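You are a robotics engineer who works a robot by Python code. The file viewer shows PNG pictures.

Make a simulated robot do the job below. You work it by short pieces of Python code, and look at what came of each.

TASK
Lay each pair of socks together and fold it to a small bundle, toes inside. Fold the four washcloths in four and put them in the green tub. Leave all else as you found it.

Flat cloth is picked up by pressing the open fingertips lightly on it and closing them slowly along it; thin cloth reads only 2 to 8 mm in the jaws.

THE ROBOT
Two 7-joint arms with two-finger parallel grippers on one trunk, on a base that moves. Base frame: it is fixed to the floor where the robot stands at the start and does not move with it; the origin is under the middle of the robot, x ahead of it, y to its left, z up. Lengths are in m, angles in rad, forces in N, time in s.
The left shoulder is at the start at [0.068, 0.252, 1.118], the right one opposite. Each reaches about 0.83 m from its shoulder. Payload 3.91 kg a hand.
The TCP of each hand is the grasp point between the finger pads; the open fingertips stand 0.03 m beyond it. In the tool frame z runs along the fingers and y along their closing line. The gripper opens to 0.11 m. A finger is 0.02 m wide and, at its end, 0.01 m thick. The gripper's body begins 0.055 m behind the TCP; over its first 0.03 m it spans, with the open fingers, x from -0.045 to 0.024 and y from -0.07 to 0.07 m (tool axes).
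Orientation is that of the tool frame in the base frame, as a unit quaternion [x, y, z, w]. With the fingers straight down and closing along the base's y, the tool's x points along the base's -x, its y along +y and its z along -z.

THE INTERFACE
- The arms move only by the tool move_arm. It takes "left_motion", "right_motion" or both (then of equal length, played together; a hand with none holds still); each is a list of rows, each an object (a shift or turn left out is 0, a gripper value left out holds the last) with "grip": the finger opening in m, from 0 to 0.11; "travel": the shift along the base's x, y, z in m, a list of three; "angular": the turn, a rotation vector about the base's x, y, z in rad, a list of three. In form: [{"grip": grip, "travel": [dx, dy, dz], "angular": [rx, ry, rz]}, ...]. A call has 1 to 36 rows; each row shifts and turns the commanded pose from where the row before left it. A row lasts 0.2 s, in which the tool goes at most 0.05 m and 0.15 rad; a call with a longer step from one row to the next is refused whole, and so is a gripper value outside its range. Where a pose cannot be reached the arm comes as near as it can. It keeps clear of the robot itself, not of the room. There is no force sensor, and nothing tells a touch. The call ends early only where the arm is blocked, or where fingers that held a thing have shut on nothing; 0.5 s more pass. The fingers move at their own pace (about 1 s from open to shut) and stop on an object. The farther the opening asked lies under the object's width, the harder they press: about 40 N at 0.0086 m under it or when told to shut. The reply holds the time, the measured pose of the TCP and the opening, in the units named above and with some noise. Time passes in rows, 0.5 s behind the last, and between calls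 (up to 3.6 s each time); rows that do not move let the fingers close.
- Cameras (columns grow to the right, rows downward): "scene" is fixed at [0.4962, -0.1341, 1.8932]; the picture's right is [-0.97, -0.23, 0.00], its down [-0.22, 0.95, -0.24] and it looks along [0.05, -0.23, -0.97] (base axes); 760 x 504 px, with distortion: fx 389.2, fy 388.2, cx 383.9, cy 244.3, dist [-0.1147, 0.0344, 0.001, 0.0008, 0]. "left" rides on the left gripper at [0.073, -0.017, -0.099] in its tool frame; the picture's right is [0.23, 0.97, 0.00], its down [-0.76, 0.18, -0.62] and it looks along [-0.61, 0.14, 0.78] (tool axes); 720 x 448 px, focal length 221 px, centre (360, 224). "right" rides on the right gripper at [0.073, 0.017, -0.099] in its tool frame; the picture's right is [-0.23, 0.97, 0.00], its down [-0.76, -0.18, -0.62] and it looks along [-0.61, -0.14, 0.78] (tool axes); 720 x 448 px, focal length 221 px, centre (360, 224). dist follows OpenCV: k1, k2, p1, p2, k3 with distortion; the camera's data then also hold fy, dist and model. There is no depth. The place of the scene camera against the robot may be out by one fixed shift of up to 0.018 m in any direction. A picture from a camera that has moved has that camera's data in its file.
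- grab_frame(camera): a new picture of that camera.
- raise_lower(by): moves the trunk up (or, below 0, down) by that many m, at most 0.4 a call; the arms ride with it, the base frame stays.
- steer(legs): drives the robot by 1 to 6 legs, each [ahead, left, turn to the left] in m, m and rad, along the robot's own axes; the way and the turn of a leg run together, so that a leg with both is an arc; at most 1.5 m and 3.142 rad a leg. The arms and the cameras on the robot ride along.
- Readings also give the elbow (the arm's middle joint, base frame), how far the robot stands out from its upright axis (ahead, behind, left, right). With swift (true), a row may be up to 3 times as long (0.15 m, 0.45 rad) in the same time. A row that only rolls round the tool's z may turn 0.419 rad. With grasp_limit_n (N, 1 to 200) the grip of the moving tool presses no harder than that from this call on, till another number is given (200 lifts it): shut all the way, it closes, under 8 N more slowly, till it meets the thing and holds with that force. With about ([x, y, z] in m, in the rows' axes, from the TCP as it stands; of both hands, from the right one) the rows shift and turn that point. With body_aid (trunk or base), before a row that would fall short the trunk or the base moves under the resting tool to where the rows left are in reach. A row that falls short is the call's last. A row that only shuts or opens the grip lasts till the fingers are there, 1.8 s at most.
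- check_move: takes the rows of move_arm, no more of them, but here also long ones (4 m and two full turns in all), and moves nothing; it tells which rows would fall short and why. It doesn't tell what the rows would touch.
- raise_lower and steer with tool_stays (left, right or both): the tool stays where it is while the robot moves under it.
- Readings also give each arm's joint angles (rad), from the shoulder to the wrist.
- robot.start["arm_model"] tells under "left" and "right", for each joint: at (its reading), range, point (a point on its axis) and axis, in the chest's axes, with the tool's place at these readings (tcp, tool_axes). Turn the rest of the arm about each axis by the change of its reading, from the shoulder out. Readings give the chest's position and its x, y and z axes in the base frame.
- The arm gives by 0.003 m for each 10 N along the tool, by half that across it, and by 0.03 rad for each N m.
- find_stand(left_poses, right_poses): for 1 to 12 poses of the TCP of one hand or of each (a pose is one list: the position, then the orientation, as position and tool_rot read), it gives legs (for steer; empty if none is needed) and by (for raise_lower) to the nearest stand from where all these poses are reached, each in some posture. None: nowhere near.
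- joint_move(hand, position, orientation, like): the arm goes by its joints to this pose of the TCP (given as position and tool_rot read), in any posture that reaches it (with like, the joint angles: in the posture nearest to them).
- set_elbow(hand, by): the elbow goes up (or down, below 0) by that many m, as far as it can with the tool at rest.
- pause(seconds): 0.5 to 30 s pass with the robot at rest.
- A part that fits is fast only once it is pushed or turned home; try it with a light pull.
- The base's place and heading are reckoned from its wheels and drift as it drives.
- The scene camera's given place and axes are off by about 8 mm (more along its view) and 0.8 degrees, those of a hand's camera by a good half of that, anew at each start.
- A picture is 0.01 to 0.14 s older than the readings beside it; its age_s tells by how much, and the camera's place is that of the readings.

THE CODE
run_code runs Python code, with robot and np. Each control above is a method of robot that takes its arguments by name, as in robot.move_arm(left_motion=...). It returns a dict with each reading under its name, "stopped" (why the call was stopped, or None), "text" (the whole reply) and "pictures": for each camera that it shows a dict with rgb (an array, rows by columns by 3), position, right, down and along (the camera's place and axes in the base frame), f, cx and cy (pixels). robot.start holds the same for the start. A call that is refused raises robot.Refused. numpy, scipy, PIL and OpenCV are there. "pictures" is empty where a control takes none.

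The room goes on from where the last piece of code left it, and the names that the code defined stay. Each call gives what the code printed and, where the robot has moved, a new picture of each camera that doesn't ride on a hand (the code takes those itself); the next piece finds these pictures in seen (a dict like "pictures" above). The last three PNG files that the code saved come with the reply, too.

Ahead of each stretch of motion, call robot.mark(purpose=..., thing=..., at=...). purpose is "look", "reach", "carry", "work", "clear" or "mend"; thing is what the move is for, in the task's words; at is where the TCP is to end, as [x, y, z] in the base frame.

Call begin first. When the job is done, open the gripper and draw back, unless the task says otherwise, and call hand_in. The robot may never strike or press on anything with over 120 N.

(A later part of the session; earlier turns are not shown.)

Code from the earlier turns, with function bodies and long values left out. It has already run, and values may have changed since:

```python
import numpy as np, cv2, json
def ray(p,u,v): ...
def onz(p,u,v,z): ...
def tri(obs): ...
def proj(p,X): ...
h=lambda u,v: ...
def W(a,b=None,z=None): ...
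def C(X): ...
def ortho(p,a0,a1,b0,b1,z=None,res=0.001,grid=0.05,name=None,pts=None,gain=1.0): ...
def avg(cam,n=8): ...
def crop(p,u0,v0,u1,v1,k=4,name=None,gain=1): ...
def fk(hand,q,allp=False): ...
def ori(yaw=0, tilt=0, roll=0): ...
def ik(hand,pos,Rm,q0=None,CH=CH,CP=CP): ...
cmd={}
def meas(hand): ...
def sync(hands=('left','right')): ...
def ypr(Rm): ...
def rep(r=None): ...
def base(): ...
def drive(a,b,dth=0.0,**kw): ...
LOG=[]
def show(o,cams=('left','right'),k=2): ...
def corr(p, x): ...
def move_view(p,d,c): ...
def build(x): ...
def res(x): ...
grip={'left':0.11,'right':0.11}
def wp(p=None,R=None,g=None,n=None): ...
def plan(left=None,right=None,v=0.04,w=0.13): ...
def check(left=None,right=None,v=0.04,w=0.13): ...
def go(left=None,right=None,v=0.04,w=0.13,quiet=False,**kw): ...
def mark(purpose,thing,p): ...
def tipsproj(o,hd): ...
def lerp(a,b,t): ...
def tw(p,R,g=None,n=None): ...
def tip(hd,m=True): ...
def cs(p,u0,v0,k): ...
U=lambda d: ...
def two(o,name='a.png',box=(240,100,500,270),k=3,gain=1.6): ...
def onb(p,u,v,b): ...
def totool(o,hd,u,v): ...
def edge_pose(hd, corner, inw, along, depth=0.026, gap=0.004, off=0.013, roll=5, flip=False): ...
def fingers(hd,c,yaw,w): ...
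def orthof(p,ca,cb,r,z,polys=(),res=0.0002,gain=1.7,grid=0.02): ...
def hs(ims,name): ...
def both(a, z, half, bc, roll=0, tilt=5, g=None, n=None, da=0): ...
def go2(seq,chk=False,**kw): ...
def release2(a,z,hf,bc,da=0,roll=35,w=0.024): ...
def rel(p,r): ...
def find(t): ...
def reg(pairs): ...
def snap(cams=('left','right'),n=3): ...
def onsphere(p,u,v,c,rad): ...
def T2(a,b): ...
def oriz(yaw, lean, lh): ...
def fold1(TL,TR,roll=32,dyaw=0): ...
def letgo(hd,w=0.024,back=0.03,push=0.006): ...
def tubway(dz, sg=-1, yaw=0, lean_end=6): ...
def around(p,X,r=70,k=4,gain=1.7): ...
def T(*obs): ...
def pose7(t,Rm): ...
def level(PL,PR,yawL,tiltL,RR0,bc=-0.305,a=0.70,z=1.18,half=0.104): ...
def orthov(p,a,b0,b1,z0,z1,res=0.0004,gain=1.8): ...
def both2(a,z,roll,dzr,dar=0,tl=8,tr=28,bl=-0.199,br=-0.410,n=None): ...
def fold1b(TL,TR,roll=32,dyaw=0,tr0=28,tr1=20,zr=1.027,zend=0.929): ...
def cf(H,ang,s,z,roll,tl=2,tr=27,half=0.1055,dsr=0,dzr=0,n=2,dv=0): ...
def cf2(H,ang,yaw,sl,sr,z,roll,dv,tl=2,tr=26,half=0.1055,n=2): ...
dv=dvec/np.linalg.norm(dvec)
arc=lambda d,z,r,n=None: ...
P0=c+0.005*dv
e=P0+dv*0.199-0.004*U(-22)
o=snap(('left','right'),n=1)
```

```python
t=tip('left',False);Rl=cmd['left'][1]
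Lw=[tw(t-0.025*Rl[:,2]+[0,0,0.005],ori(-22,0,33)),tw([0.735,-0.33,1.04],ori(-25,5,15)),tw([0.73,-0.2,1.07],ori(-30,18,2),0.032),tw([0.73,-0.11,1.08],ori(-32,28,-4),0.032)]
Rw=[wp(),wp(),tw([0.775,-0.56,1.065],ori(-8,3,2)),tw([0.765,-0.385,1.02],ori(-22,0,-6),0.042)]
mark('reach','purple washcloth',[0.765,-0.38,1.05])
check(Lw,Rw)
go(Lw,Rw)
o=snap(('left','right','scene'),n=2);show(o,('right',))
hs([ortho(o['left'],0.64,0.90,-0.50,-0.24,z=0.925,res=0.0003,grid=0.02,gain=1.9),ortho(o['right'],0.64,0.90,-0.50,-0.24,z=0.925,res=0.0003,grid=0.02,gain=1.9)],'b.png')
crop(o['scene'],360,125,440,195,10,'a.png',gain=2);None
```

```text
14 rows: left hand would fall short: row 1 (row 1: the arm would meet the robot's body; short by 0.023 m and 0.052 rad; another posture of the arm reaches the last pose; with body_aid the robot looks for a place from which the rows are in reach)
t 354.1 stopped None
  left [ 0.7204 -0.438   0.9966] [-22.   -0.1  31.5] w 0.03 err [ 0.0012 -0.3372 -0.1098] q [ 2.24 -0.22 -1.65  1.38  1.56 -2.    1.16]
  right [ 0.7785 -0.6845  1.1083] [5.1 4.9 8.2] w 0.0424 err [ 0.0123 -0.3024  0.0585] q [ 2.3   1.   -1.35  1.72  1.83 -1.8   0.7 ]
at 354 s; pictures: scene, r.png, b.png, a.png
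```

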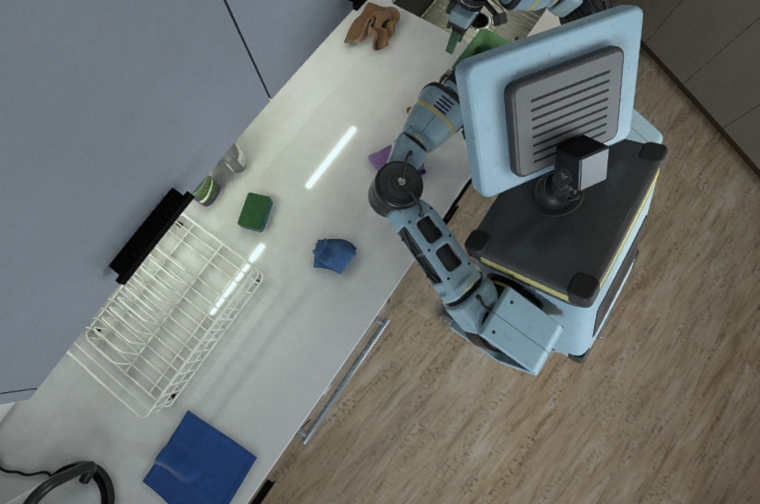

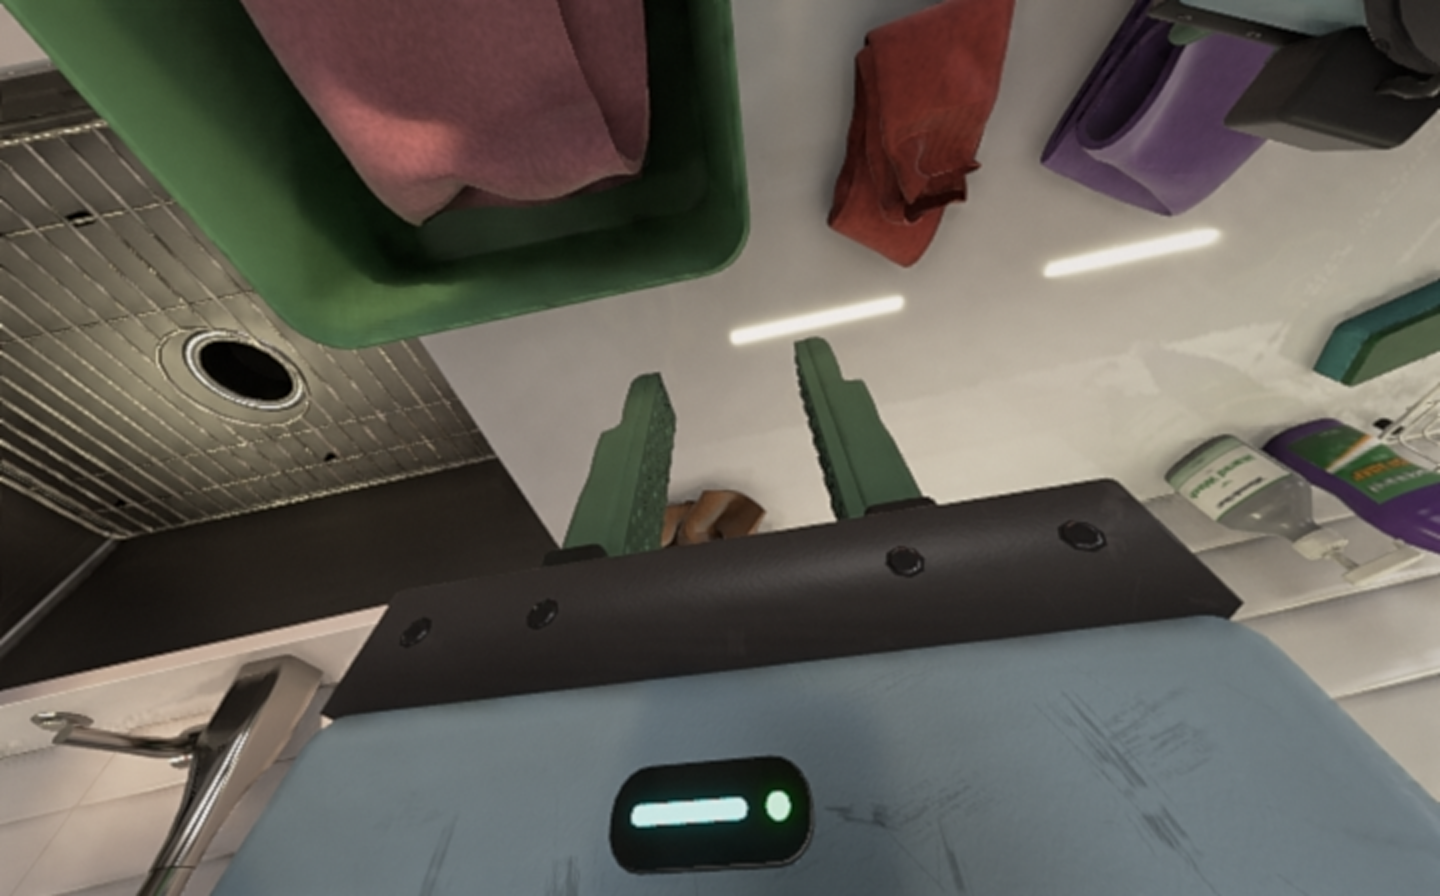

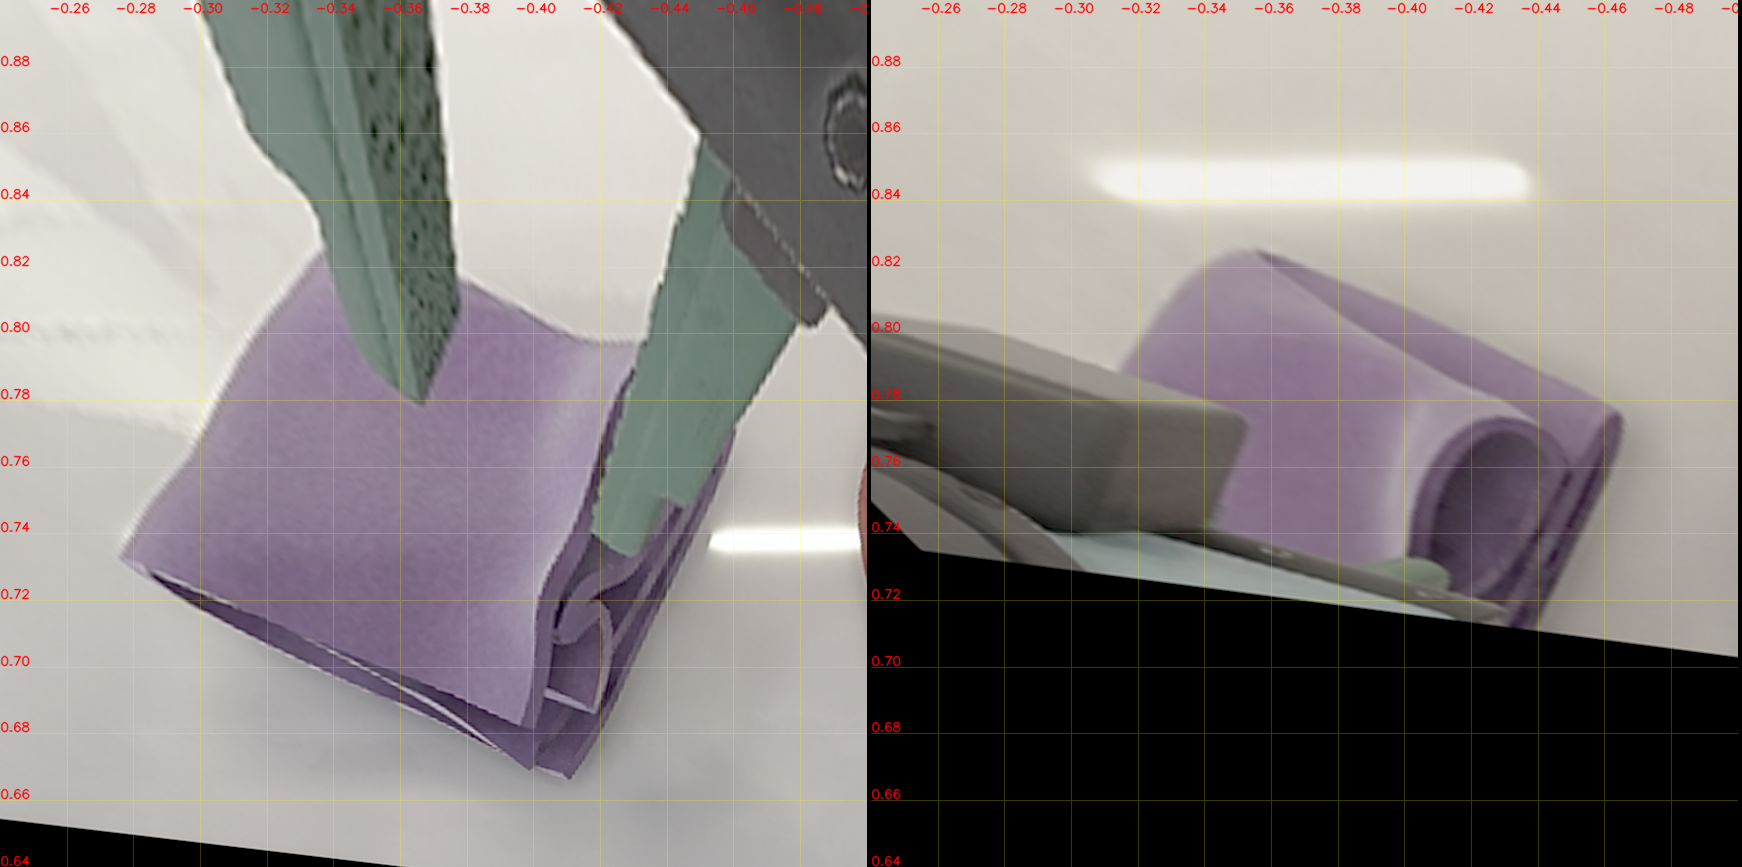

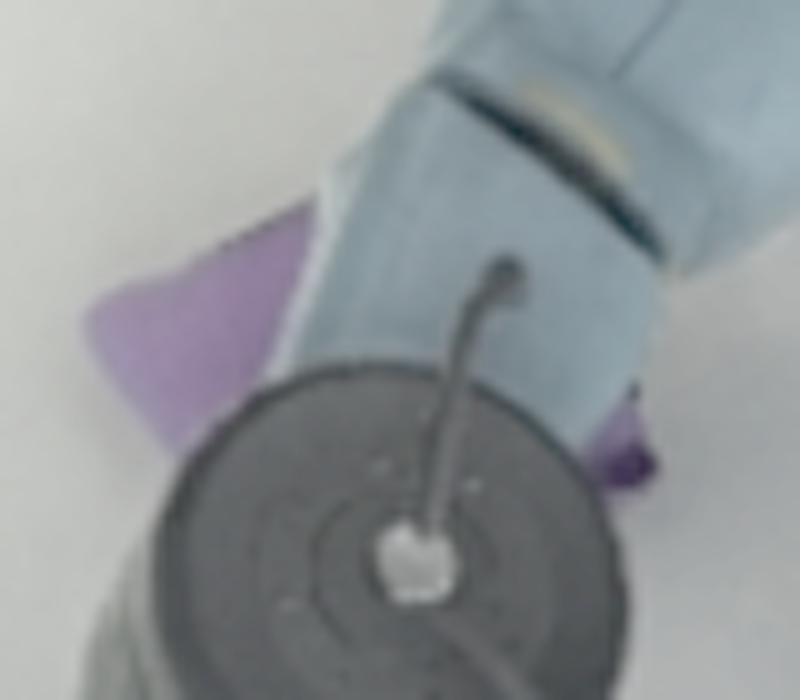

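```python
sync();grip['left']=0.030;grip['right']=0.042
t=tip('left');print(t)
Lw=[tw(t+[0,0,0.035],ori(-22,0,22),n=2),tw([0.735,-0.33,1.04],ori(-25,5,11)),tw([0.73,-0.2,1.07],ori(-30,18,2),0.032),tw([0.73,-0.11,1.08],ori(-32,28,-4),0.032)]
rows,_=plan(Lw,Rw);r=robot.check_move(left_motion=rows['left'],right_motion=rows['right']);print(r['text'])
assert 'every row' in r['text']
go(Lw,Rw)
o=snap(('left','right','scene'),n=2);show(o,('right',))
hs([ortho(o['left'],0.64,0.90,-0.50,-0.24,z=0.925,res=0.0003,grid=0.02,gain=1.9),ortho(o['right'],0.64,0.90,-0.50,-0.24,z=0.925,res=0.0003,grid=0.02,gain=1.9)],'b.png')
crop(o['scene'],360,125,440,195,10,'a.png',gain=2);None
```

```text
[ 0.7262 -0.4235  0.971 ]
every row is in reach
t 357.9 stopped None
  left [ 0.7199 -0.0999  1.1063] [-32.   27.9  -3.9] w 0.0331 err [ 0.0007  0.0009 -0.0001] q [ 2.4   1.25 -1.43  2.17  1.8  -1.41  0.4 ]
  right [ 0.7673 -0.3815  1.0505] [-22.2   0.2  -6.2] w 0.0424 err [0.0011 0.0006 0.0007] q [ 2.31  0.16 -1.54  1.46  1.82 -1.77  1.7 ]
at 358 s; pictures: scene, r.png, b.png, a.png
```

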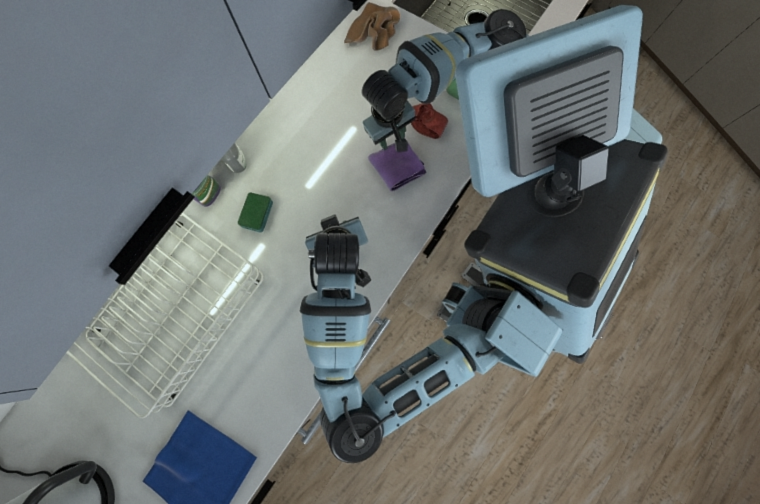

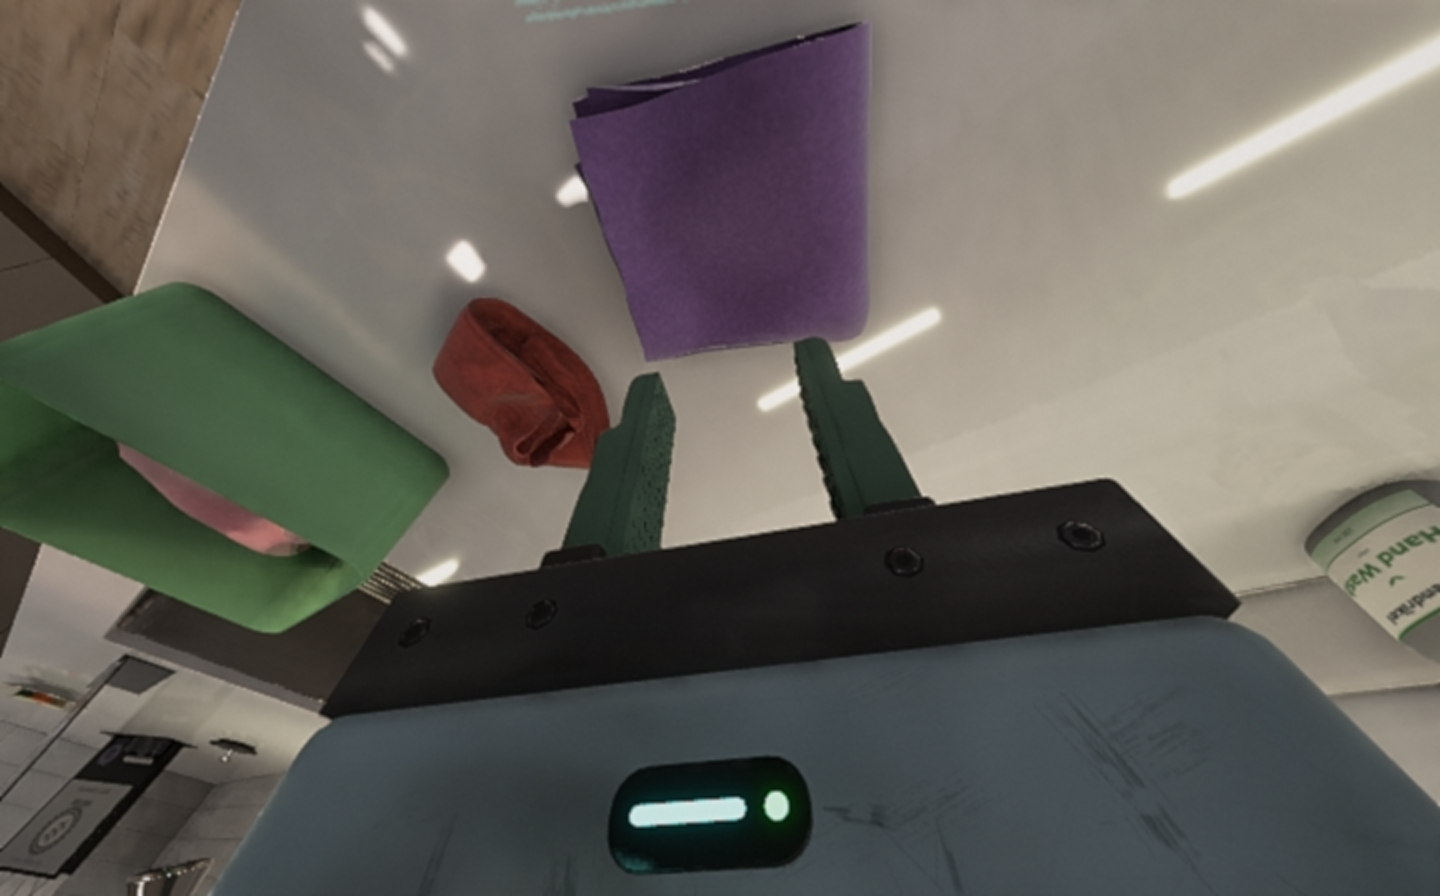

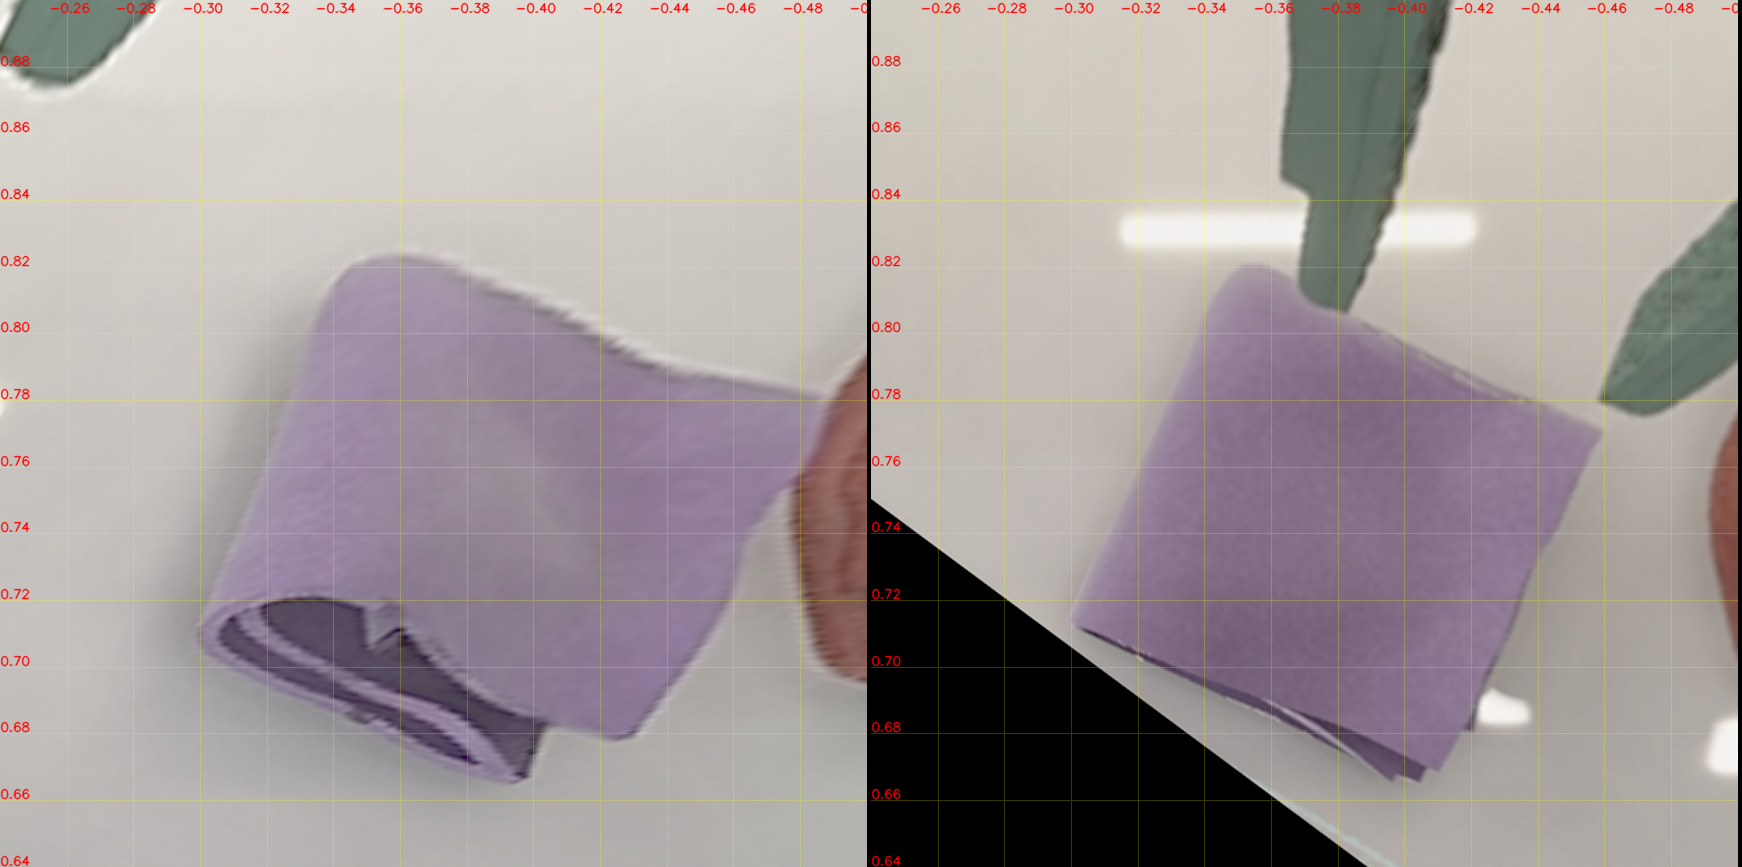

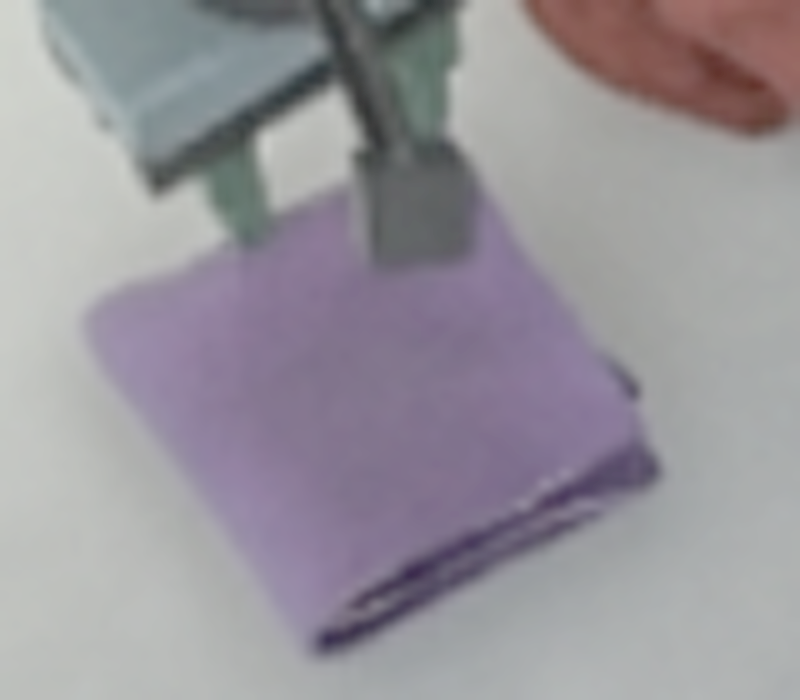

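```python
c,yaw,roll,w=edge_pose('right',(0.766,-0.3232),-114,0,depth=0.036,gap=0.006,off=0,roll=10);print(c,yaw,roll,w)
R0=ori(yaw,0,roll);c2=c+0.004*U(-114)
mark('reach','purple washcloth',[*c,0.947])
seq=[tw([c[0],c[1]-0.008,0.975],R0,w,n=2),tw([*c,0.95],R0,w,n=1),tw([*c,0.917],R0,w,n=2),tw([*c2,0.917],R0,0.0,n=7),wp(n=2)]
def gochk(left=None,right=None,**kw):
    rows,_=plan(left,right,kw.get('v',0.04),kw.get('w',0.13));r=robot.check_move(**{k+'_motion':x[:36] for k,x in rows.items()})
    assert 'every row' in r['text'],r['text']
    return go(left,right,**kw)
gochk(right=seq)
print(tip('right'))
o=snap();hs([crop(o['left'],150,60,350,260,4,gain=2),crop(o['right'],200,0,460,260,4,gain=2)],'a.png')
```

```text
[ 0.7599 -0.3369] -24 -10 0.041999999999999996
t 361.3 stopped None
  left [ 0.7194 -0.0991  1.1064] [-32.   27.9  -3.9] w 0.0331 err [ 0.0002  0.0017 -0.    ] q [ 2.4   1.25 -1.43  2.17  1.8  -1.41  0.4 ]
  right [ 0.7612 -0.3328  0.9544] [-23.5  -0.1  -9.8] w 0.0108 err [0.0008 0.003  0.0079] q [ 2.18  0.   -1.66  1.35  1.73 -1.68  1.75]
[ 0.7591 -0.3375  0.9248]
at 361 s; pictures: scene, a.png
```

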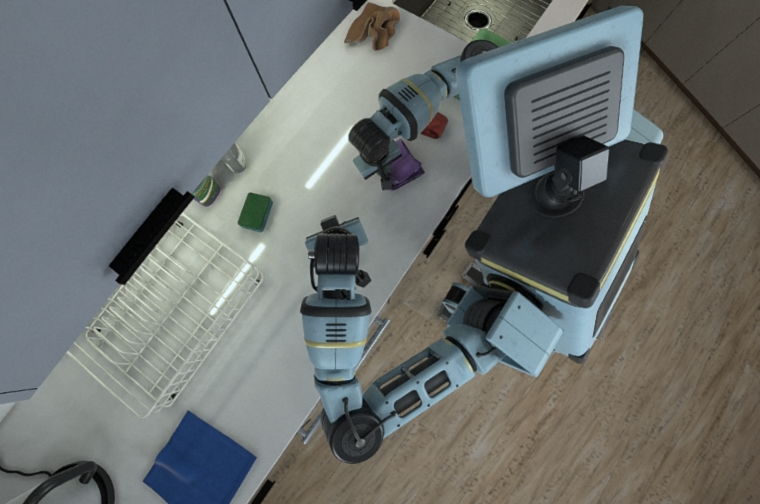

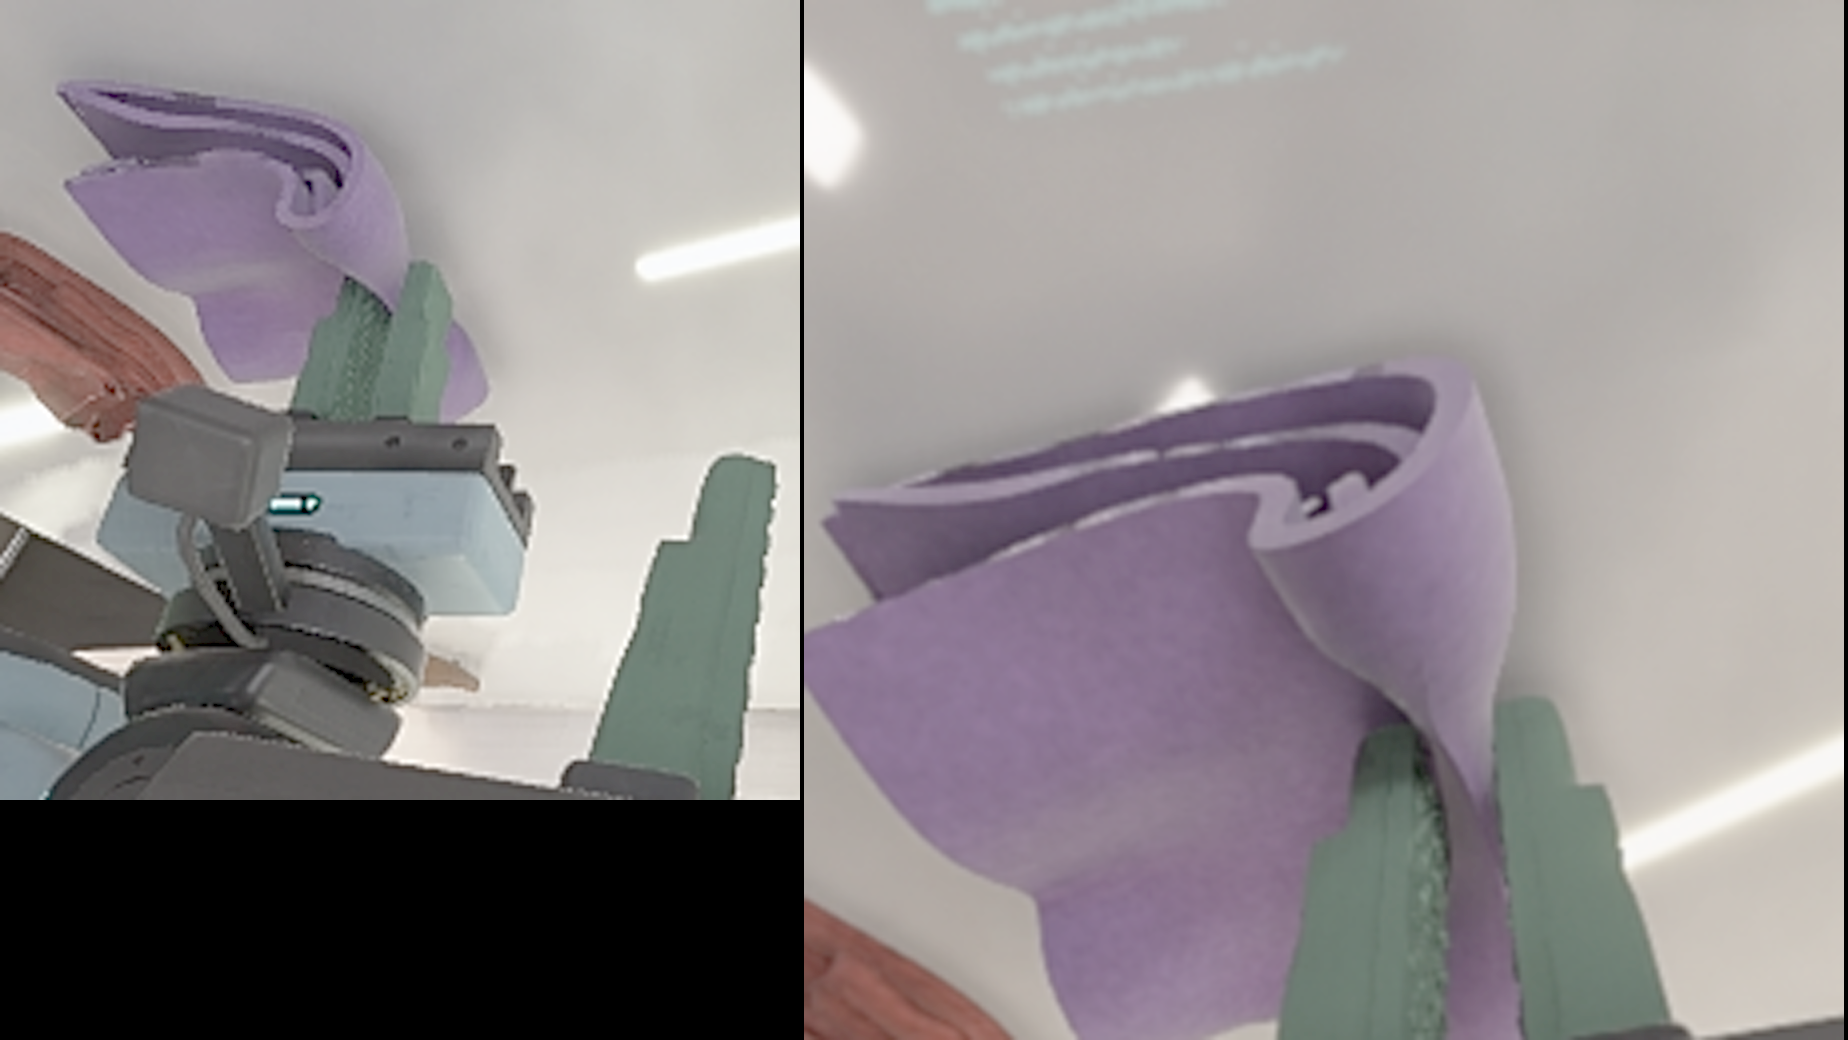

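```python
carry=[tw([0.756,-0.346,0.97],ori(-23,0,-8),n=2),tw([0.753,-0.355,1.05],ori(-19,0,-5),n=3),tw([0.735,-0.44,1.125],ori(-12,0,-2)),tw([0.70,-0.60,1.15],ori(-4,0,0)),tw([0.682,-0.73,1.15],ori(0,0,0))]
for r0,r1 in[(-20,-15),(-12,-12),(-6,-10),(0,-8)]:
    lay=[tw([0.678,-0.785,1.125],ori(0,0,r0/2)),tw([0.678,-0.807,1.09],ori(0,0,r0)),tw([0.678,-0.797,1.057],ori(0,0,r0)),tw([0.678,-0.749,1.012],ori(0,0,r1)),tw([0.678,-0.715,0.98],ori(0,0,r1))]
    check(right=carry+lay,v=0.05,w=0.15)
```

```text
23 rows: every row is in reach
22 rows: every row is in reach
22 rows: every row is in reach
22 rows: every row is in reach
at 361 s; pictures: scene
```

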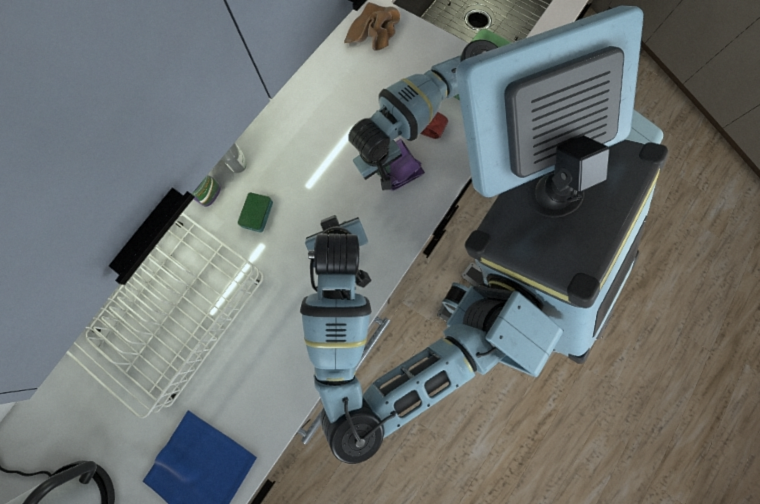

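```python
mark('carry','purple washcloth',[0.678,-0.71,1.01])
gochk(right=carry+[tw([0.678,-0.785,1.128],ori(0,0,-10),n=2)])
o=snap(('right','scene'),n=1);hs([crop(o['right'],200,0,520,280,3,gain=2.2),crop(o['scene'],440,0,560,110,7,gain=1.8)],'a.png')
```

```text
t 365.8 stopped None
  left [ 0.7207 -0.0989  1.1065] [-32.   27.9  -3.9] w 0.0331 err [0.0015 0.0019 0.0001] q [ 2.4   1.25 -1.43  2.17  1.8  -1.41  0.4 ]
  right [ 0.68   -0.7779  1.1582] [-0.3 -0.2 -9.8] w 0.0087 err [0.002  0.0019 0.0007] q [ 2.95  1.17 -1.93  1.9   1.9  -2.01  0.7 ]
at 367 s; pictures: scene, a.png
```

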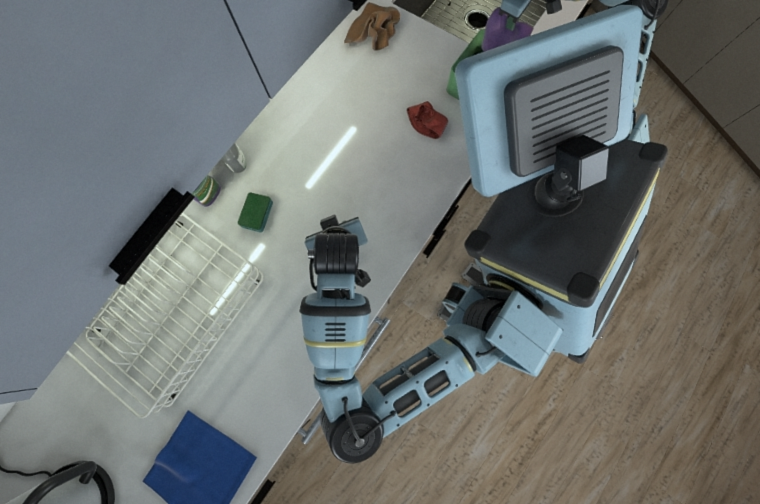

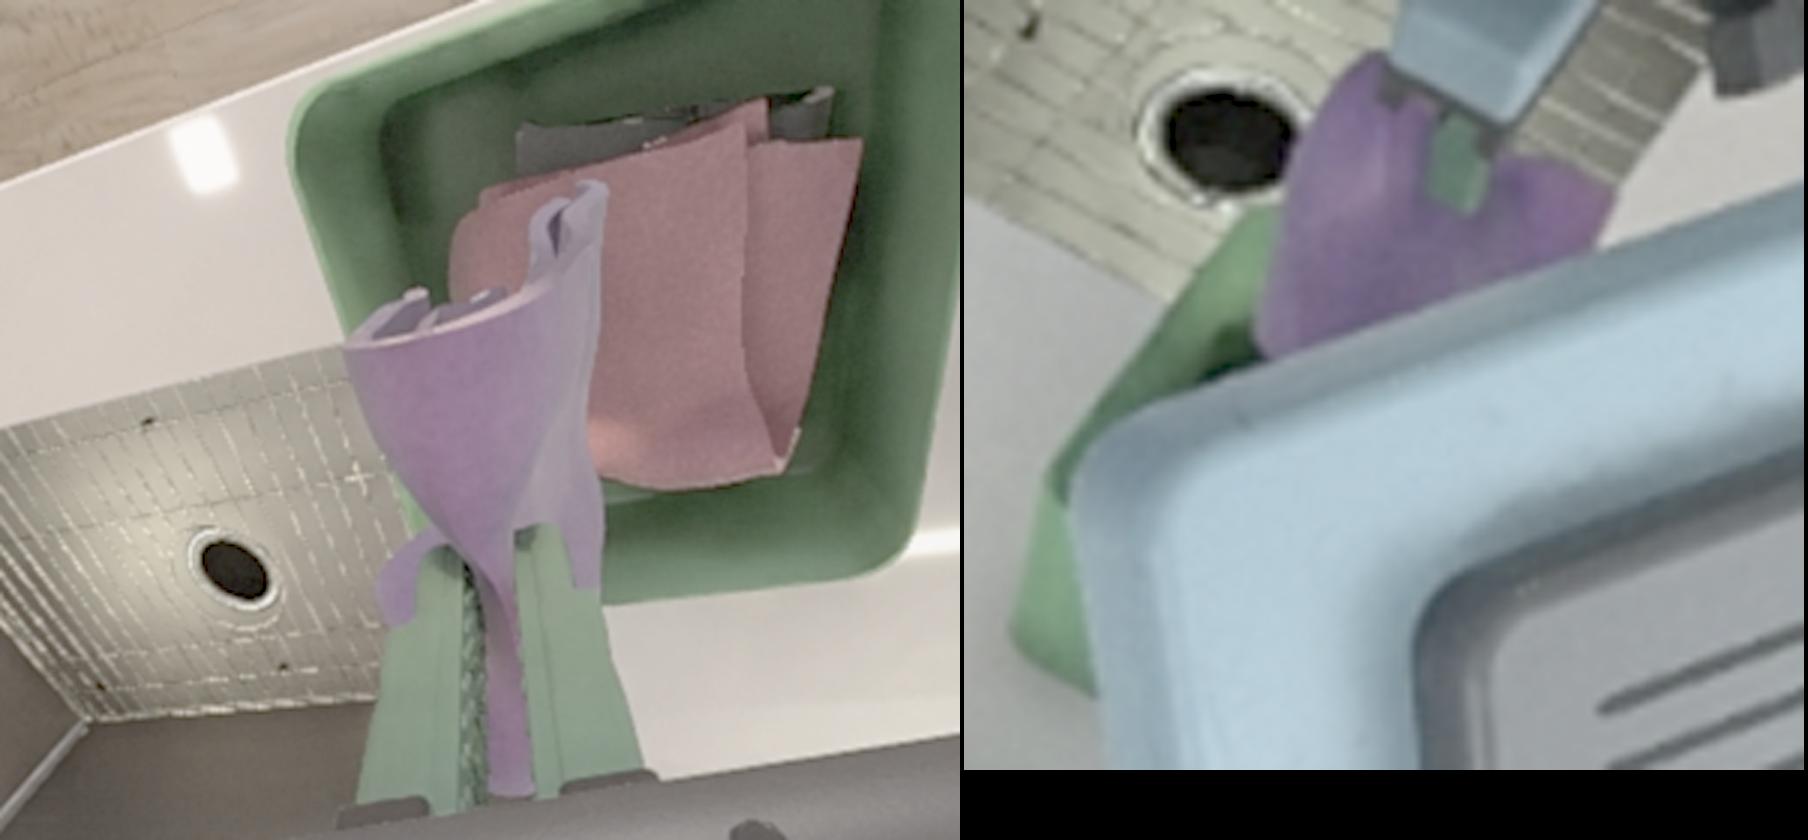

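```python
f=cs(o['right'],200,0,3)
for u,v in[(595,185),(555,205),(415,293),(485,293),(348,347),(380,590),(603,520)]:
    print((u,v),[np.round(C(onz(*f(u,v),z)),3).tolist() for z in(1.0,1.03,1.06,1.1)])
fp=cs(LOG[87]['right'],200,0,3)
for nm,a_,b_ in[('2nd corner',(861,141),(690,73)),('top corner',(743,123),(555,47)),('far left',(780,470),(645,458)),('near spine',(452,240),(240,195))]:
    print(nm,T(f(*a_),fp(*b_)))
```

```text
(595, 185) [[0.624, -0.76, 1.0], [0.622, -0.758, 1.03], [0.619, -0.757, 1.06], [0.617, -0.755, 1.1]]
(555, 205) [[0.626, -0.773, 1.0], [0.624, -0.77, 1.03], [0.621, -0.767, 1.06], [0.618, -0.763, 1.1]]
(415, 293) [[0.64, -0.824, 1.0], [0.636, -0.815, 1.03], [0.632, -0.806, 1.06], [0.626, -0.794, 1.1]]
(485, 293) [[0.645, -0.8, 1.0], [0.64, -0.794, 1.03], [0.636, -0.787, 1.06], [0.629, -0.779, 1.1]]
(348, 347) [[0.651, -0.854, 1.0], [0.646, -0.842, 1.03], [0.64, -0.829, 1.06], [0.633, -0.812, 1.1]]
(380, 590) [[0.756, -0.879, 1.0], [0.738, -0.863, 1.03], [0.72, -0.848, 1.06], [0.696, -0.827, 1.1]]
(603, 520) [[0.735, -0.771, 1.0], [0.72, -0.769, 1.03], [0.704, -0.766, 1.06], [0.684, -0.762, 1.1]]
2nd corner (array([ 0.6331, -0.6801,  0.975 ]), [0.0008, 0.0008])
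top corner (array([ 0.6198, -0.7149,  0.9811]), [0.0008, 0.0008])
far left (array([ 0.7221, -0.7049,  1.0072]), [0.0009, 0.0009])
near spine (array([ 0.632 , -0.8215,  0.9349]), [0.0017, 0.0017])
at 367 s; pictures: none, as the robot has not moved
```

```python
seq=[tw([0.675,-0.795,1.102],ori(0,0,-10),n=2),tw([0.675,-0.822,1.095],ori(0,0,-12),n=2),tw([0.675,-0.821,1.068],ori(0,0,-16),n=2),tw([0.675,-0.806,1.045],ori(0,0,-18),n=2)]
gochk(right=seq)
o=snap(('right','scene'),n=1);hs([crop(o['right'],200,0,560,280,3,gain=2.2),crop(o['scene'],440,0,540,110,7,gain=1.8)],'a.png')
```

```text
t 370.4 stopped None
  left [ 0.7206 -0.0992  1.1064] [-32.   27.9  -3.9] w 0.0331 err [ 0.0014  0.0016 -0.    ] q [ 2.4   1.25 -1.43  2.17  1.8  -1.41  0.4 ]
  right [ 0.676  -0.7963  1.0738] [ -0.1  -0.1 -18. ] w 0.0087 err [0.001  0.0004 0.0003] q [ 2.72  1.28 -1.88  2.09  1.66 -1.98  0.74]
at 370 s; pictures: scene, a.png
```

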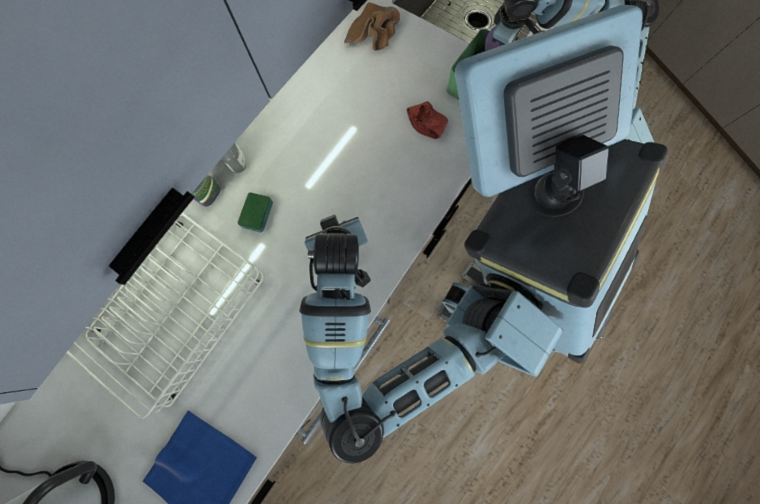

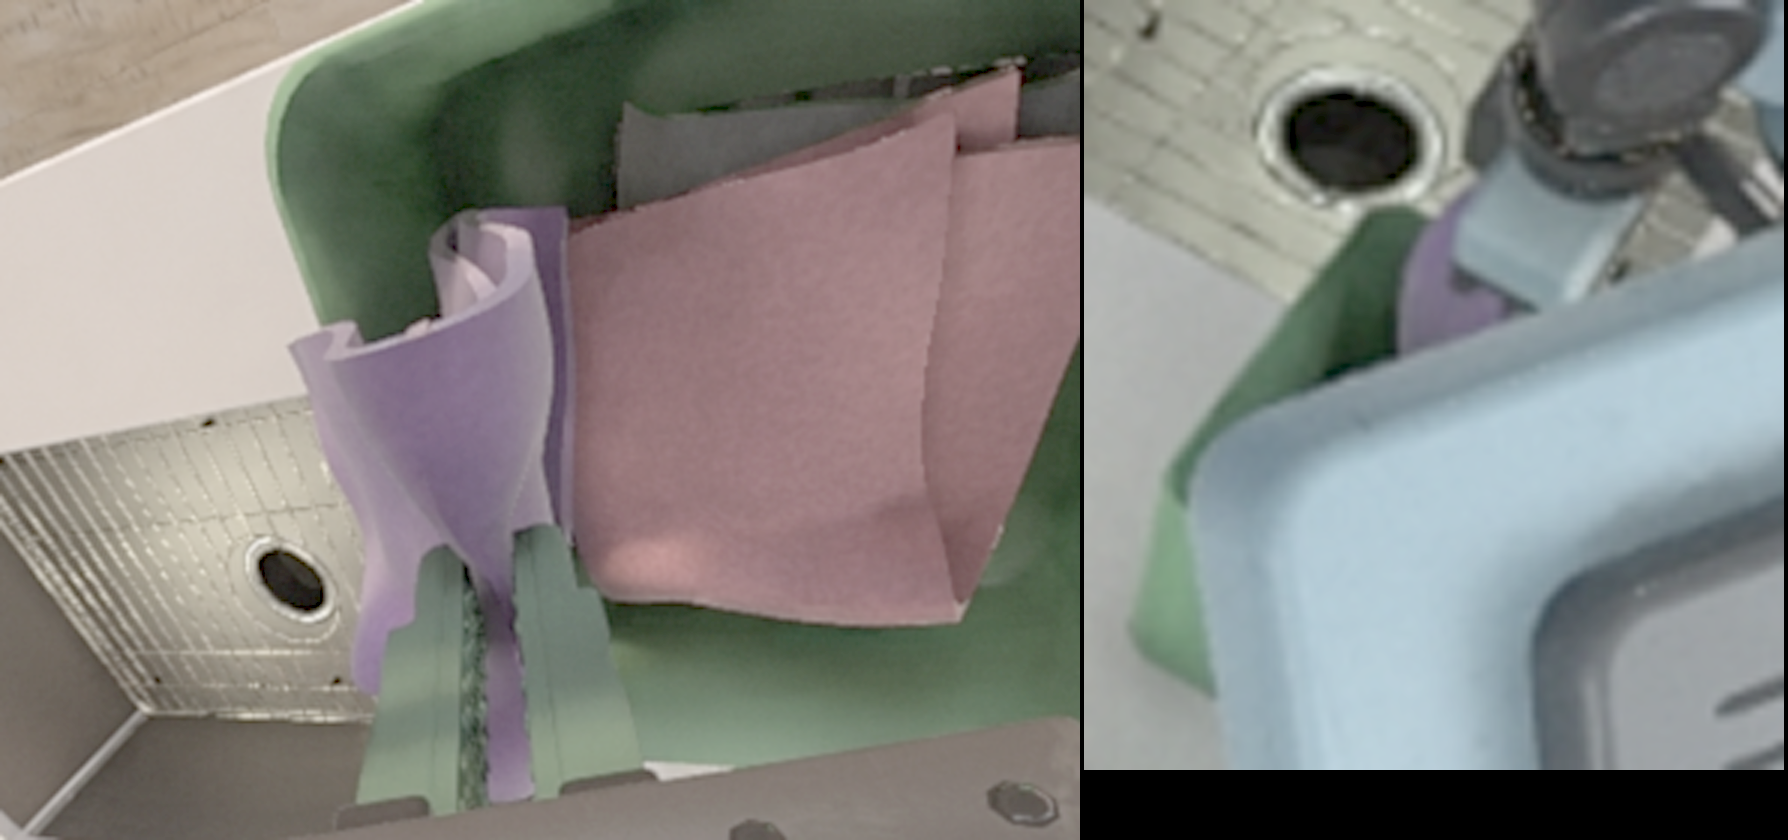

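```python
o=snap(('right',),n=4);crop(o['right'],285,50,415,190,8,'a.png',gain=2.4)
f=cs(o['right'],200,0,3)
for u,v in[(567,210),(480,210),(432,245),(525,235),(292,347),(335,360),(575,520)]:
    print((u,v),[np.round(C(onz(*f(u,v),z)),3).tolist() for z in(0.95,0.97,1.0,1.03)])
print(C(o['right']['position']))
```

```text
(567, 210) [[0.621, -0.802, 0.95], [0.619, -0.798, 0.97], [0.617, -0.791, 1.0], [0.614, -0.783, 1.03]]
(480, 210) [[0.616, -0.826, 0.95], [0.615, -0.819, 0.97], [0.613, -0.809, 1.0], [0.611, -0.798, 1.03]]
(432, 245) [[0.621, -0.843, 0.95], [0.619, -0.834, 0.97], [0.617, -0.822, 1.0], [0.614, -0.809, 1.03]]
(525, 235) [[0.624, -0.815, 0.95], [0.622, -0.809, 0.97], [0.619, -0.8, 1.0], [0.616, -0.791, 1.03]]
(292, 347) [[0.639, -0.903, 0.95], [0.636, -0.889, 0.97], [0.631, -0.867, 1.0], [0.625, -0.846, 1.03]]
(335, 360) [[0.646, -0.888, 0.95], [0.642, -0.875, 0.97], [0.636, -0.856, 1.0], [0.63, -0.837, 1.03]]
(575, 520) [[0.713, -0.814, 0.95], [0.702, -0.809, 0.97], [0.687, -0.8, 1.0], [0.671, -0.791, 1.03]]
[ 0.6023 -0.7525  1.1623]
at 370 s; pictures: a.png
```

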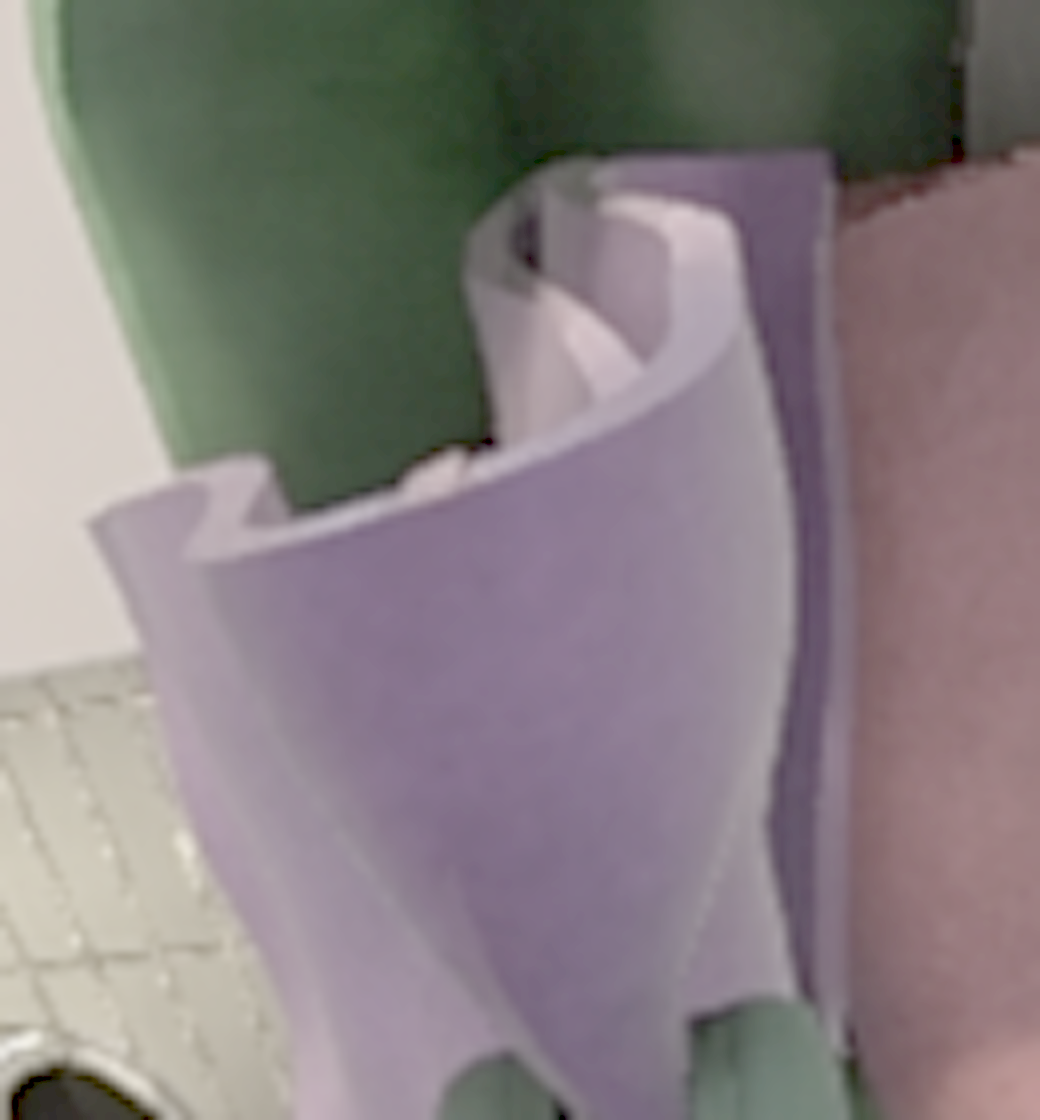

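```python
seq=[tw([0.675,-0.803,1.08],ori(0,0,-15),n=2),tw([0.675,-0.778,1.072],ori(0,0,-15),n=2),tw([0.675,-0.755,1.052],ori(0,0,-17),n=2)]
gochk(right=seq)
o=snap(('right','scene'),n=2);hs([crop(o['right'],200,0,560,280,3,gain=2.2),crop(o['right'],270,30,400,190,5,gain=2.4)],'a.png')
```

```text
t 372.1 stopped None
  left [ 0.7206 -0.0992  1.1065] [-32.   27.9  -3.9] w 0.0331 err [0.0014 0.0016 0.0001] q [ 2.4   1.25 -1.43  2.17  1.8  -1.41  0.4 ]
  right [ 0.676  -0.7458  1.081 ] [ -0.3  -0.  -16.7] w 0.0087 err [0.001  0.0005 0.0003] q [ 2.74  1.16 -1.89  2.12  1.77 -1.93  0.9 ]
at 372 s; pictures: scene, a.png
```

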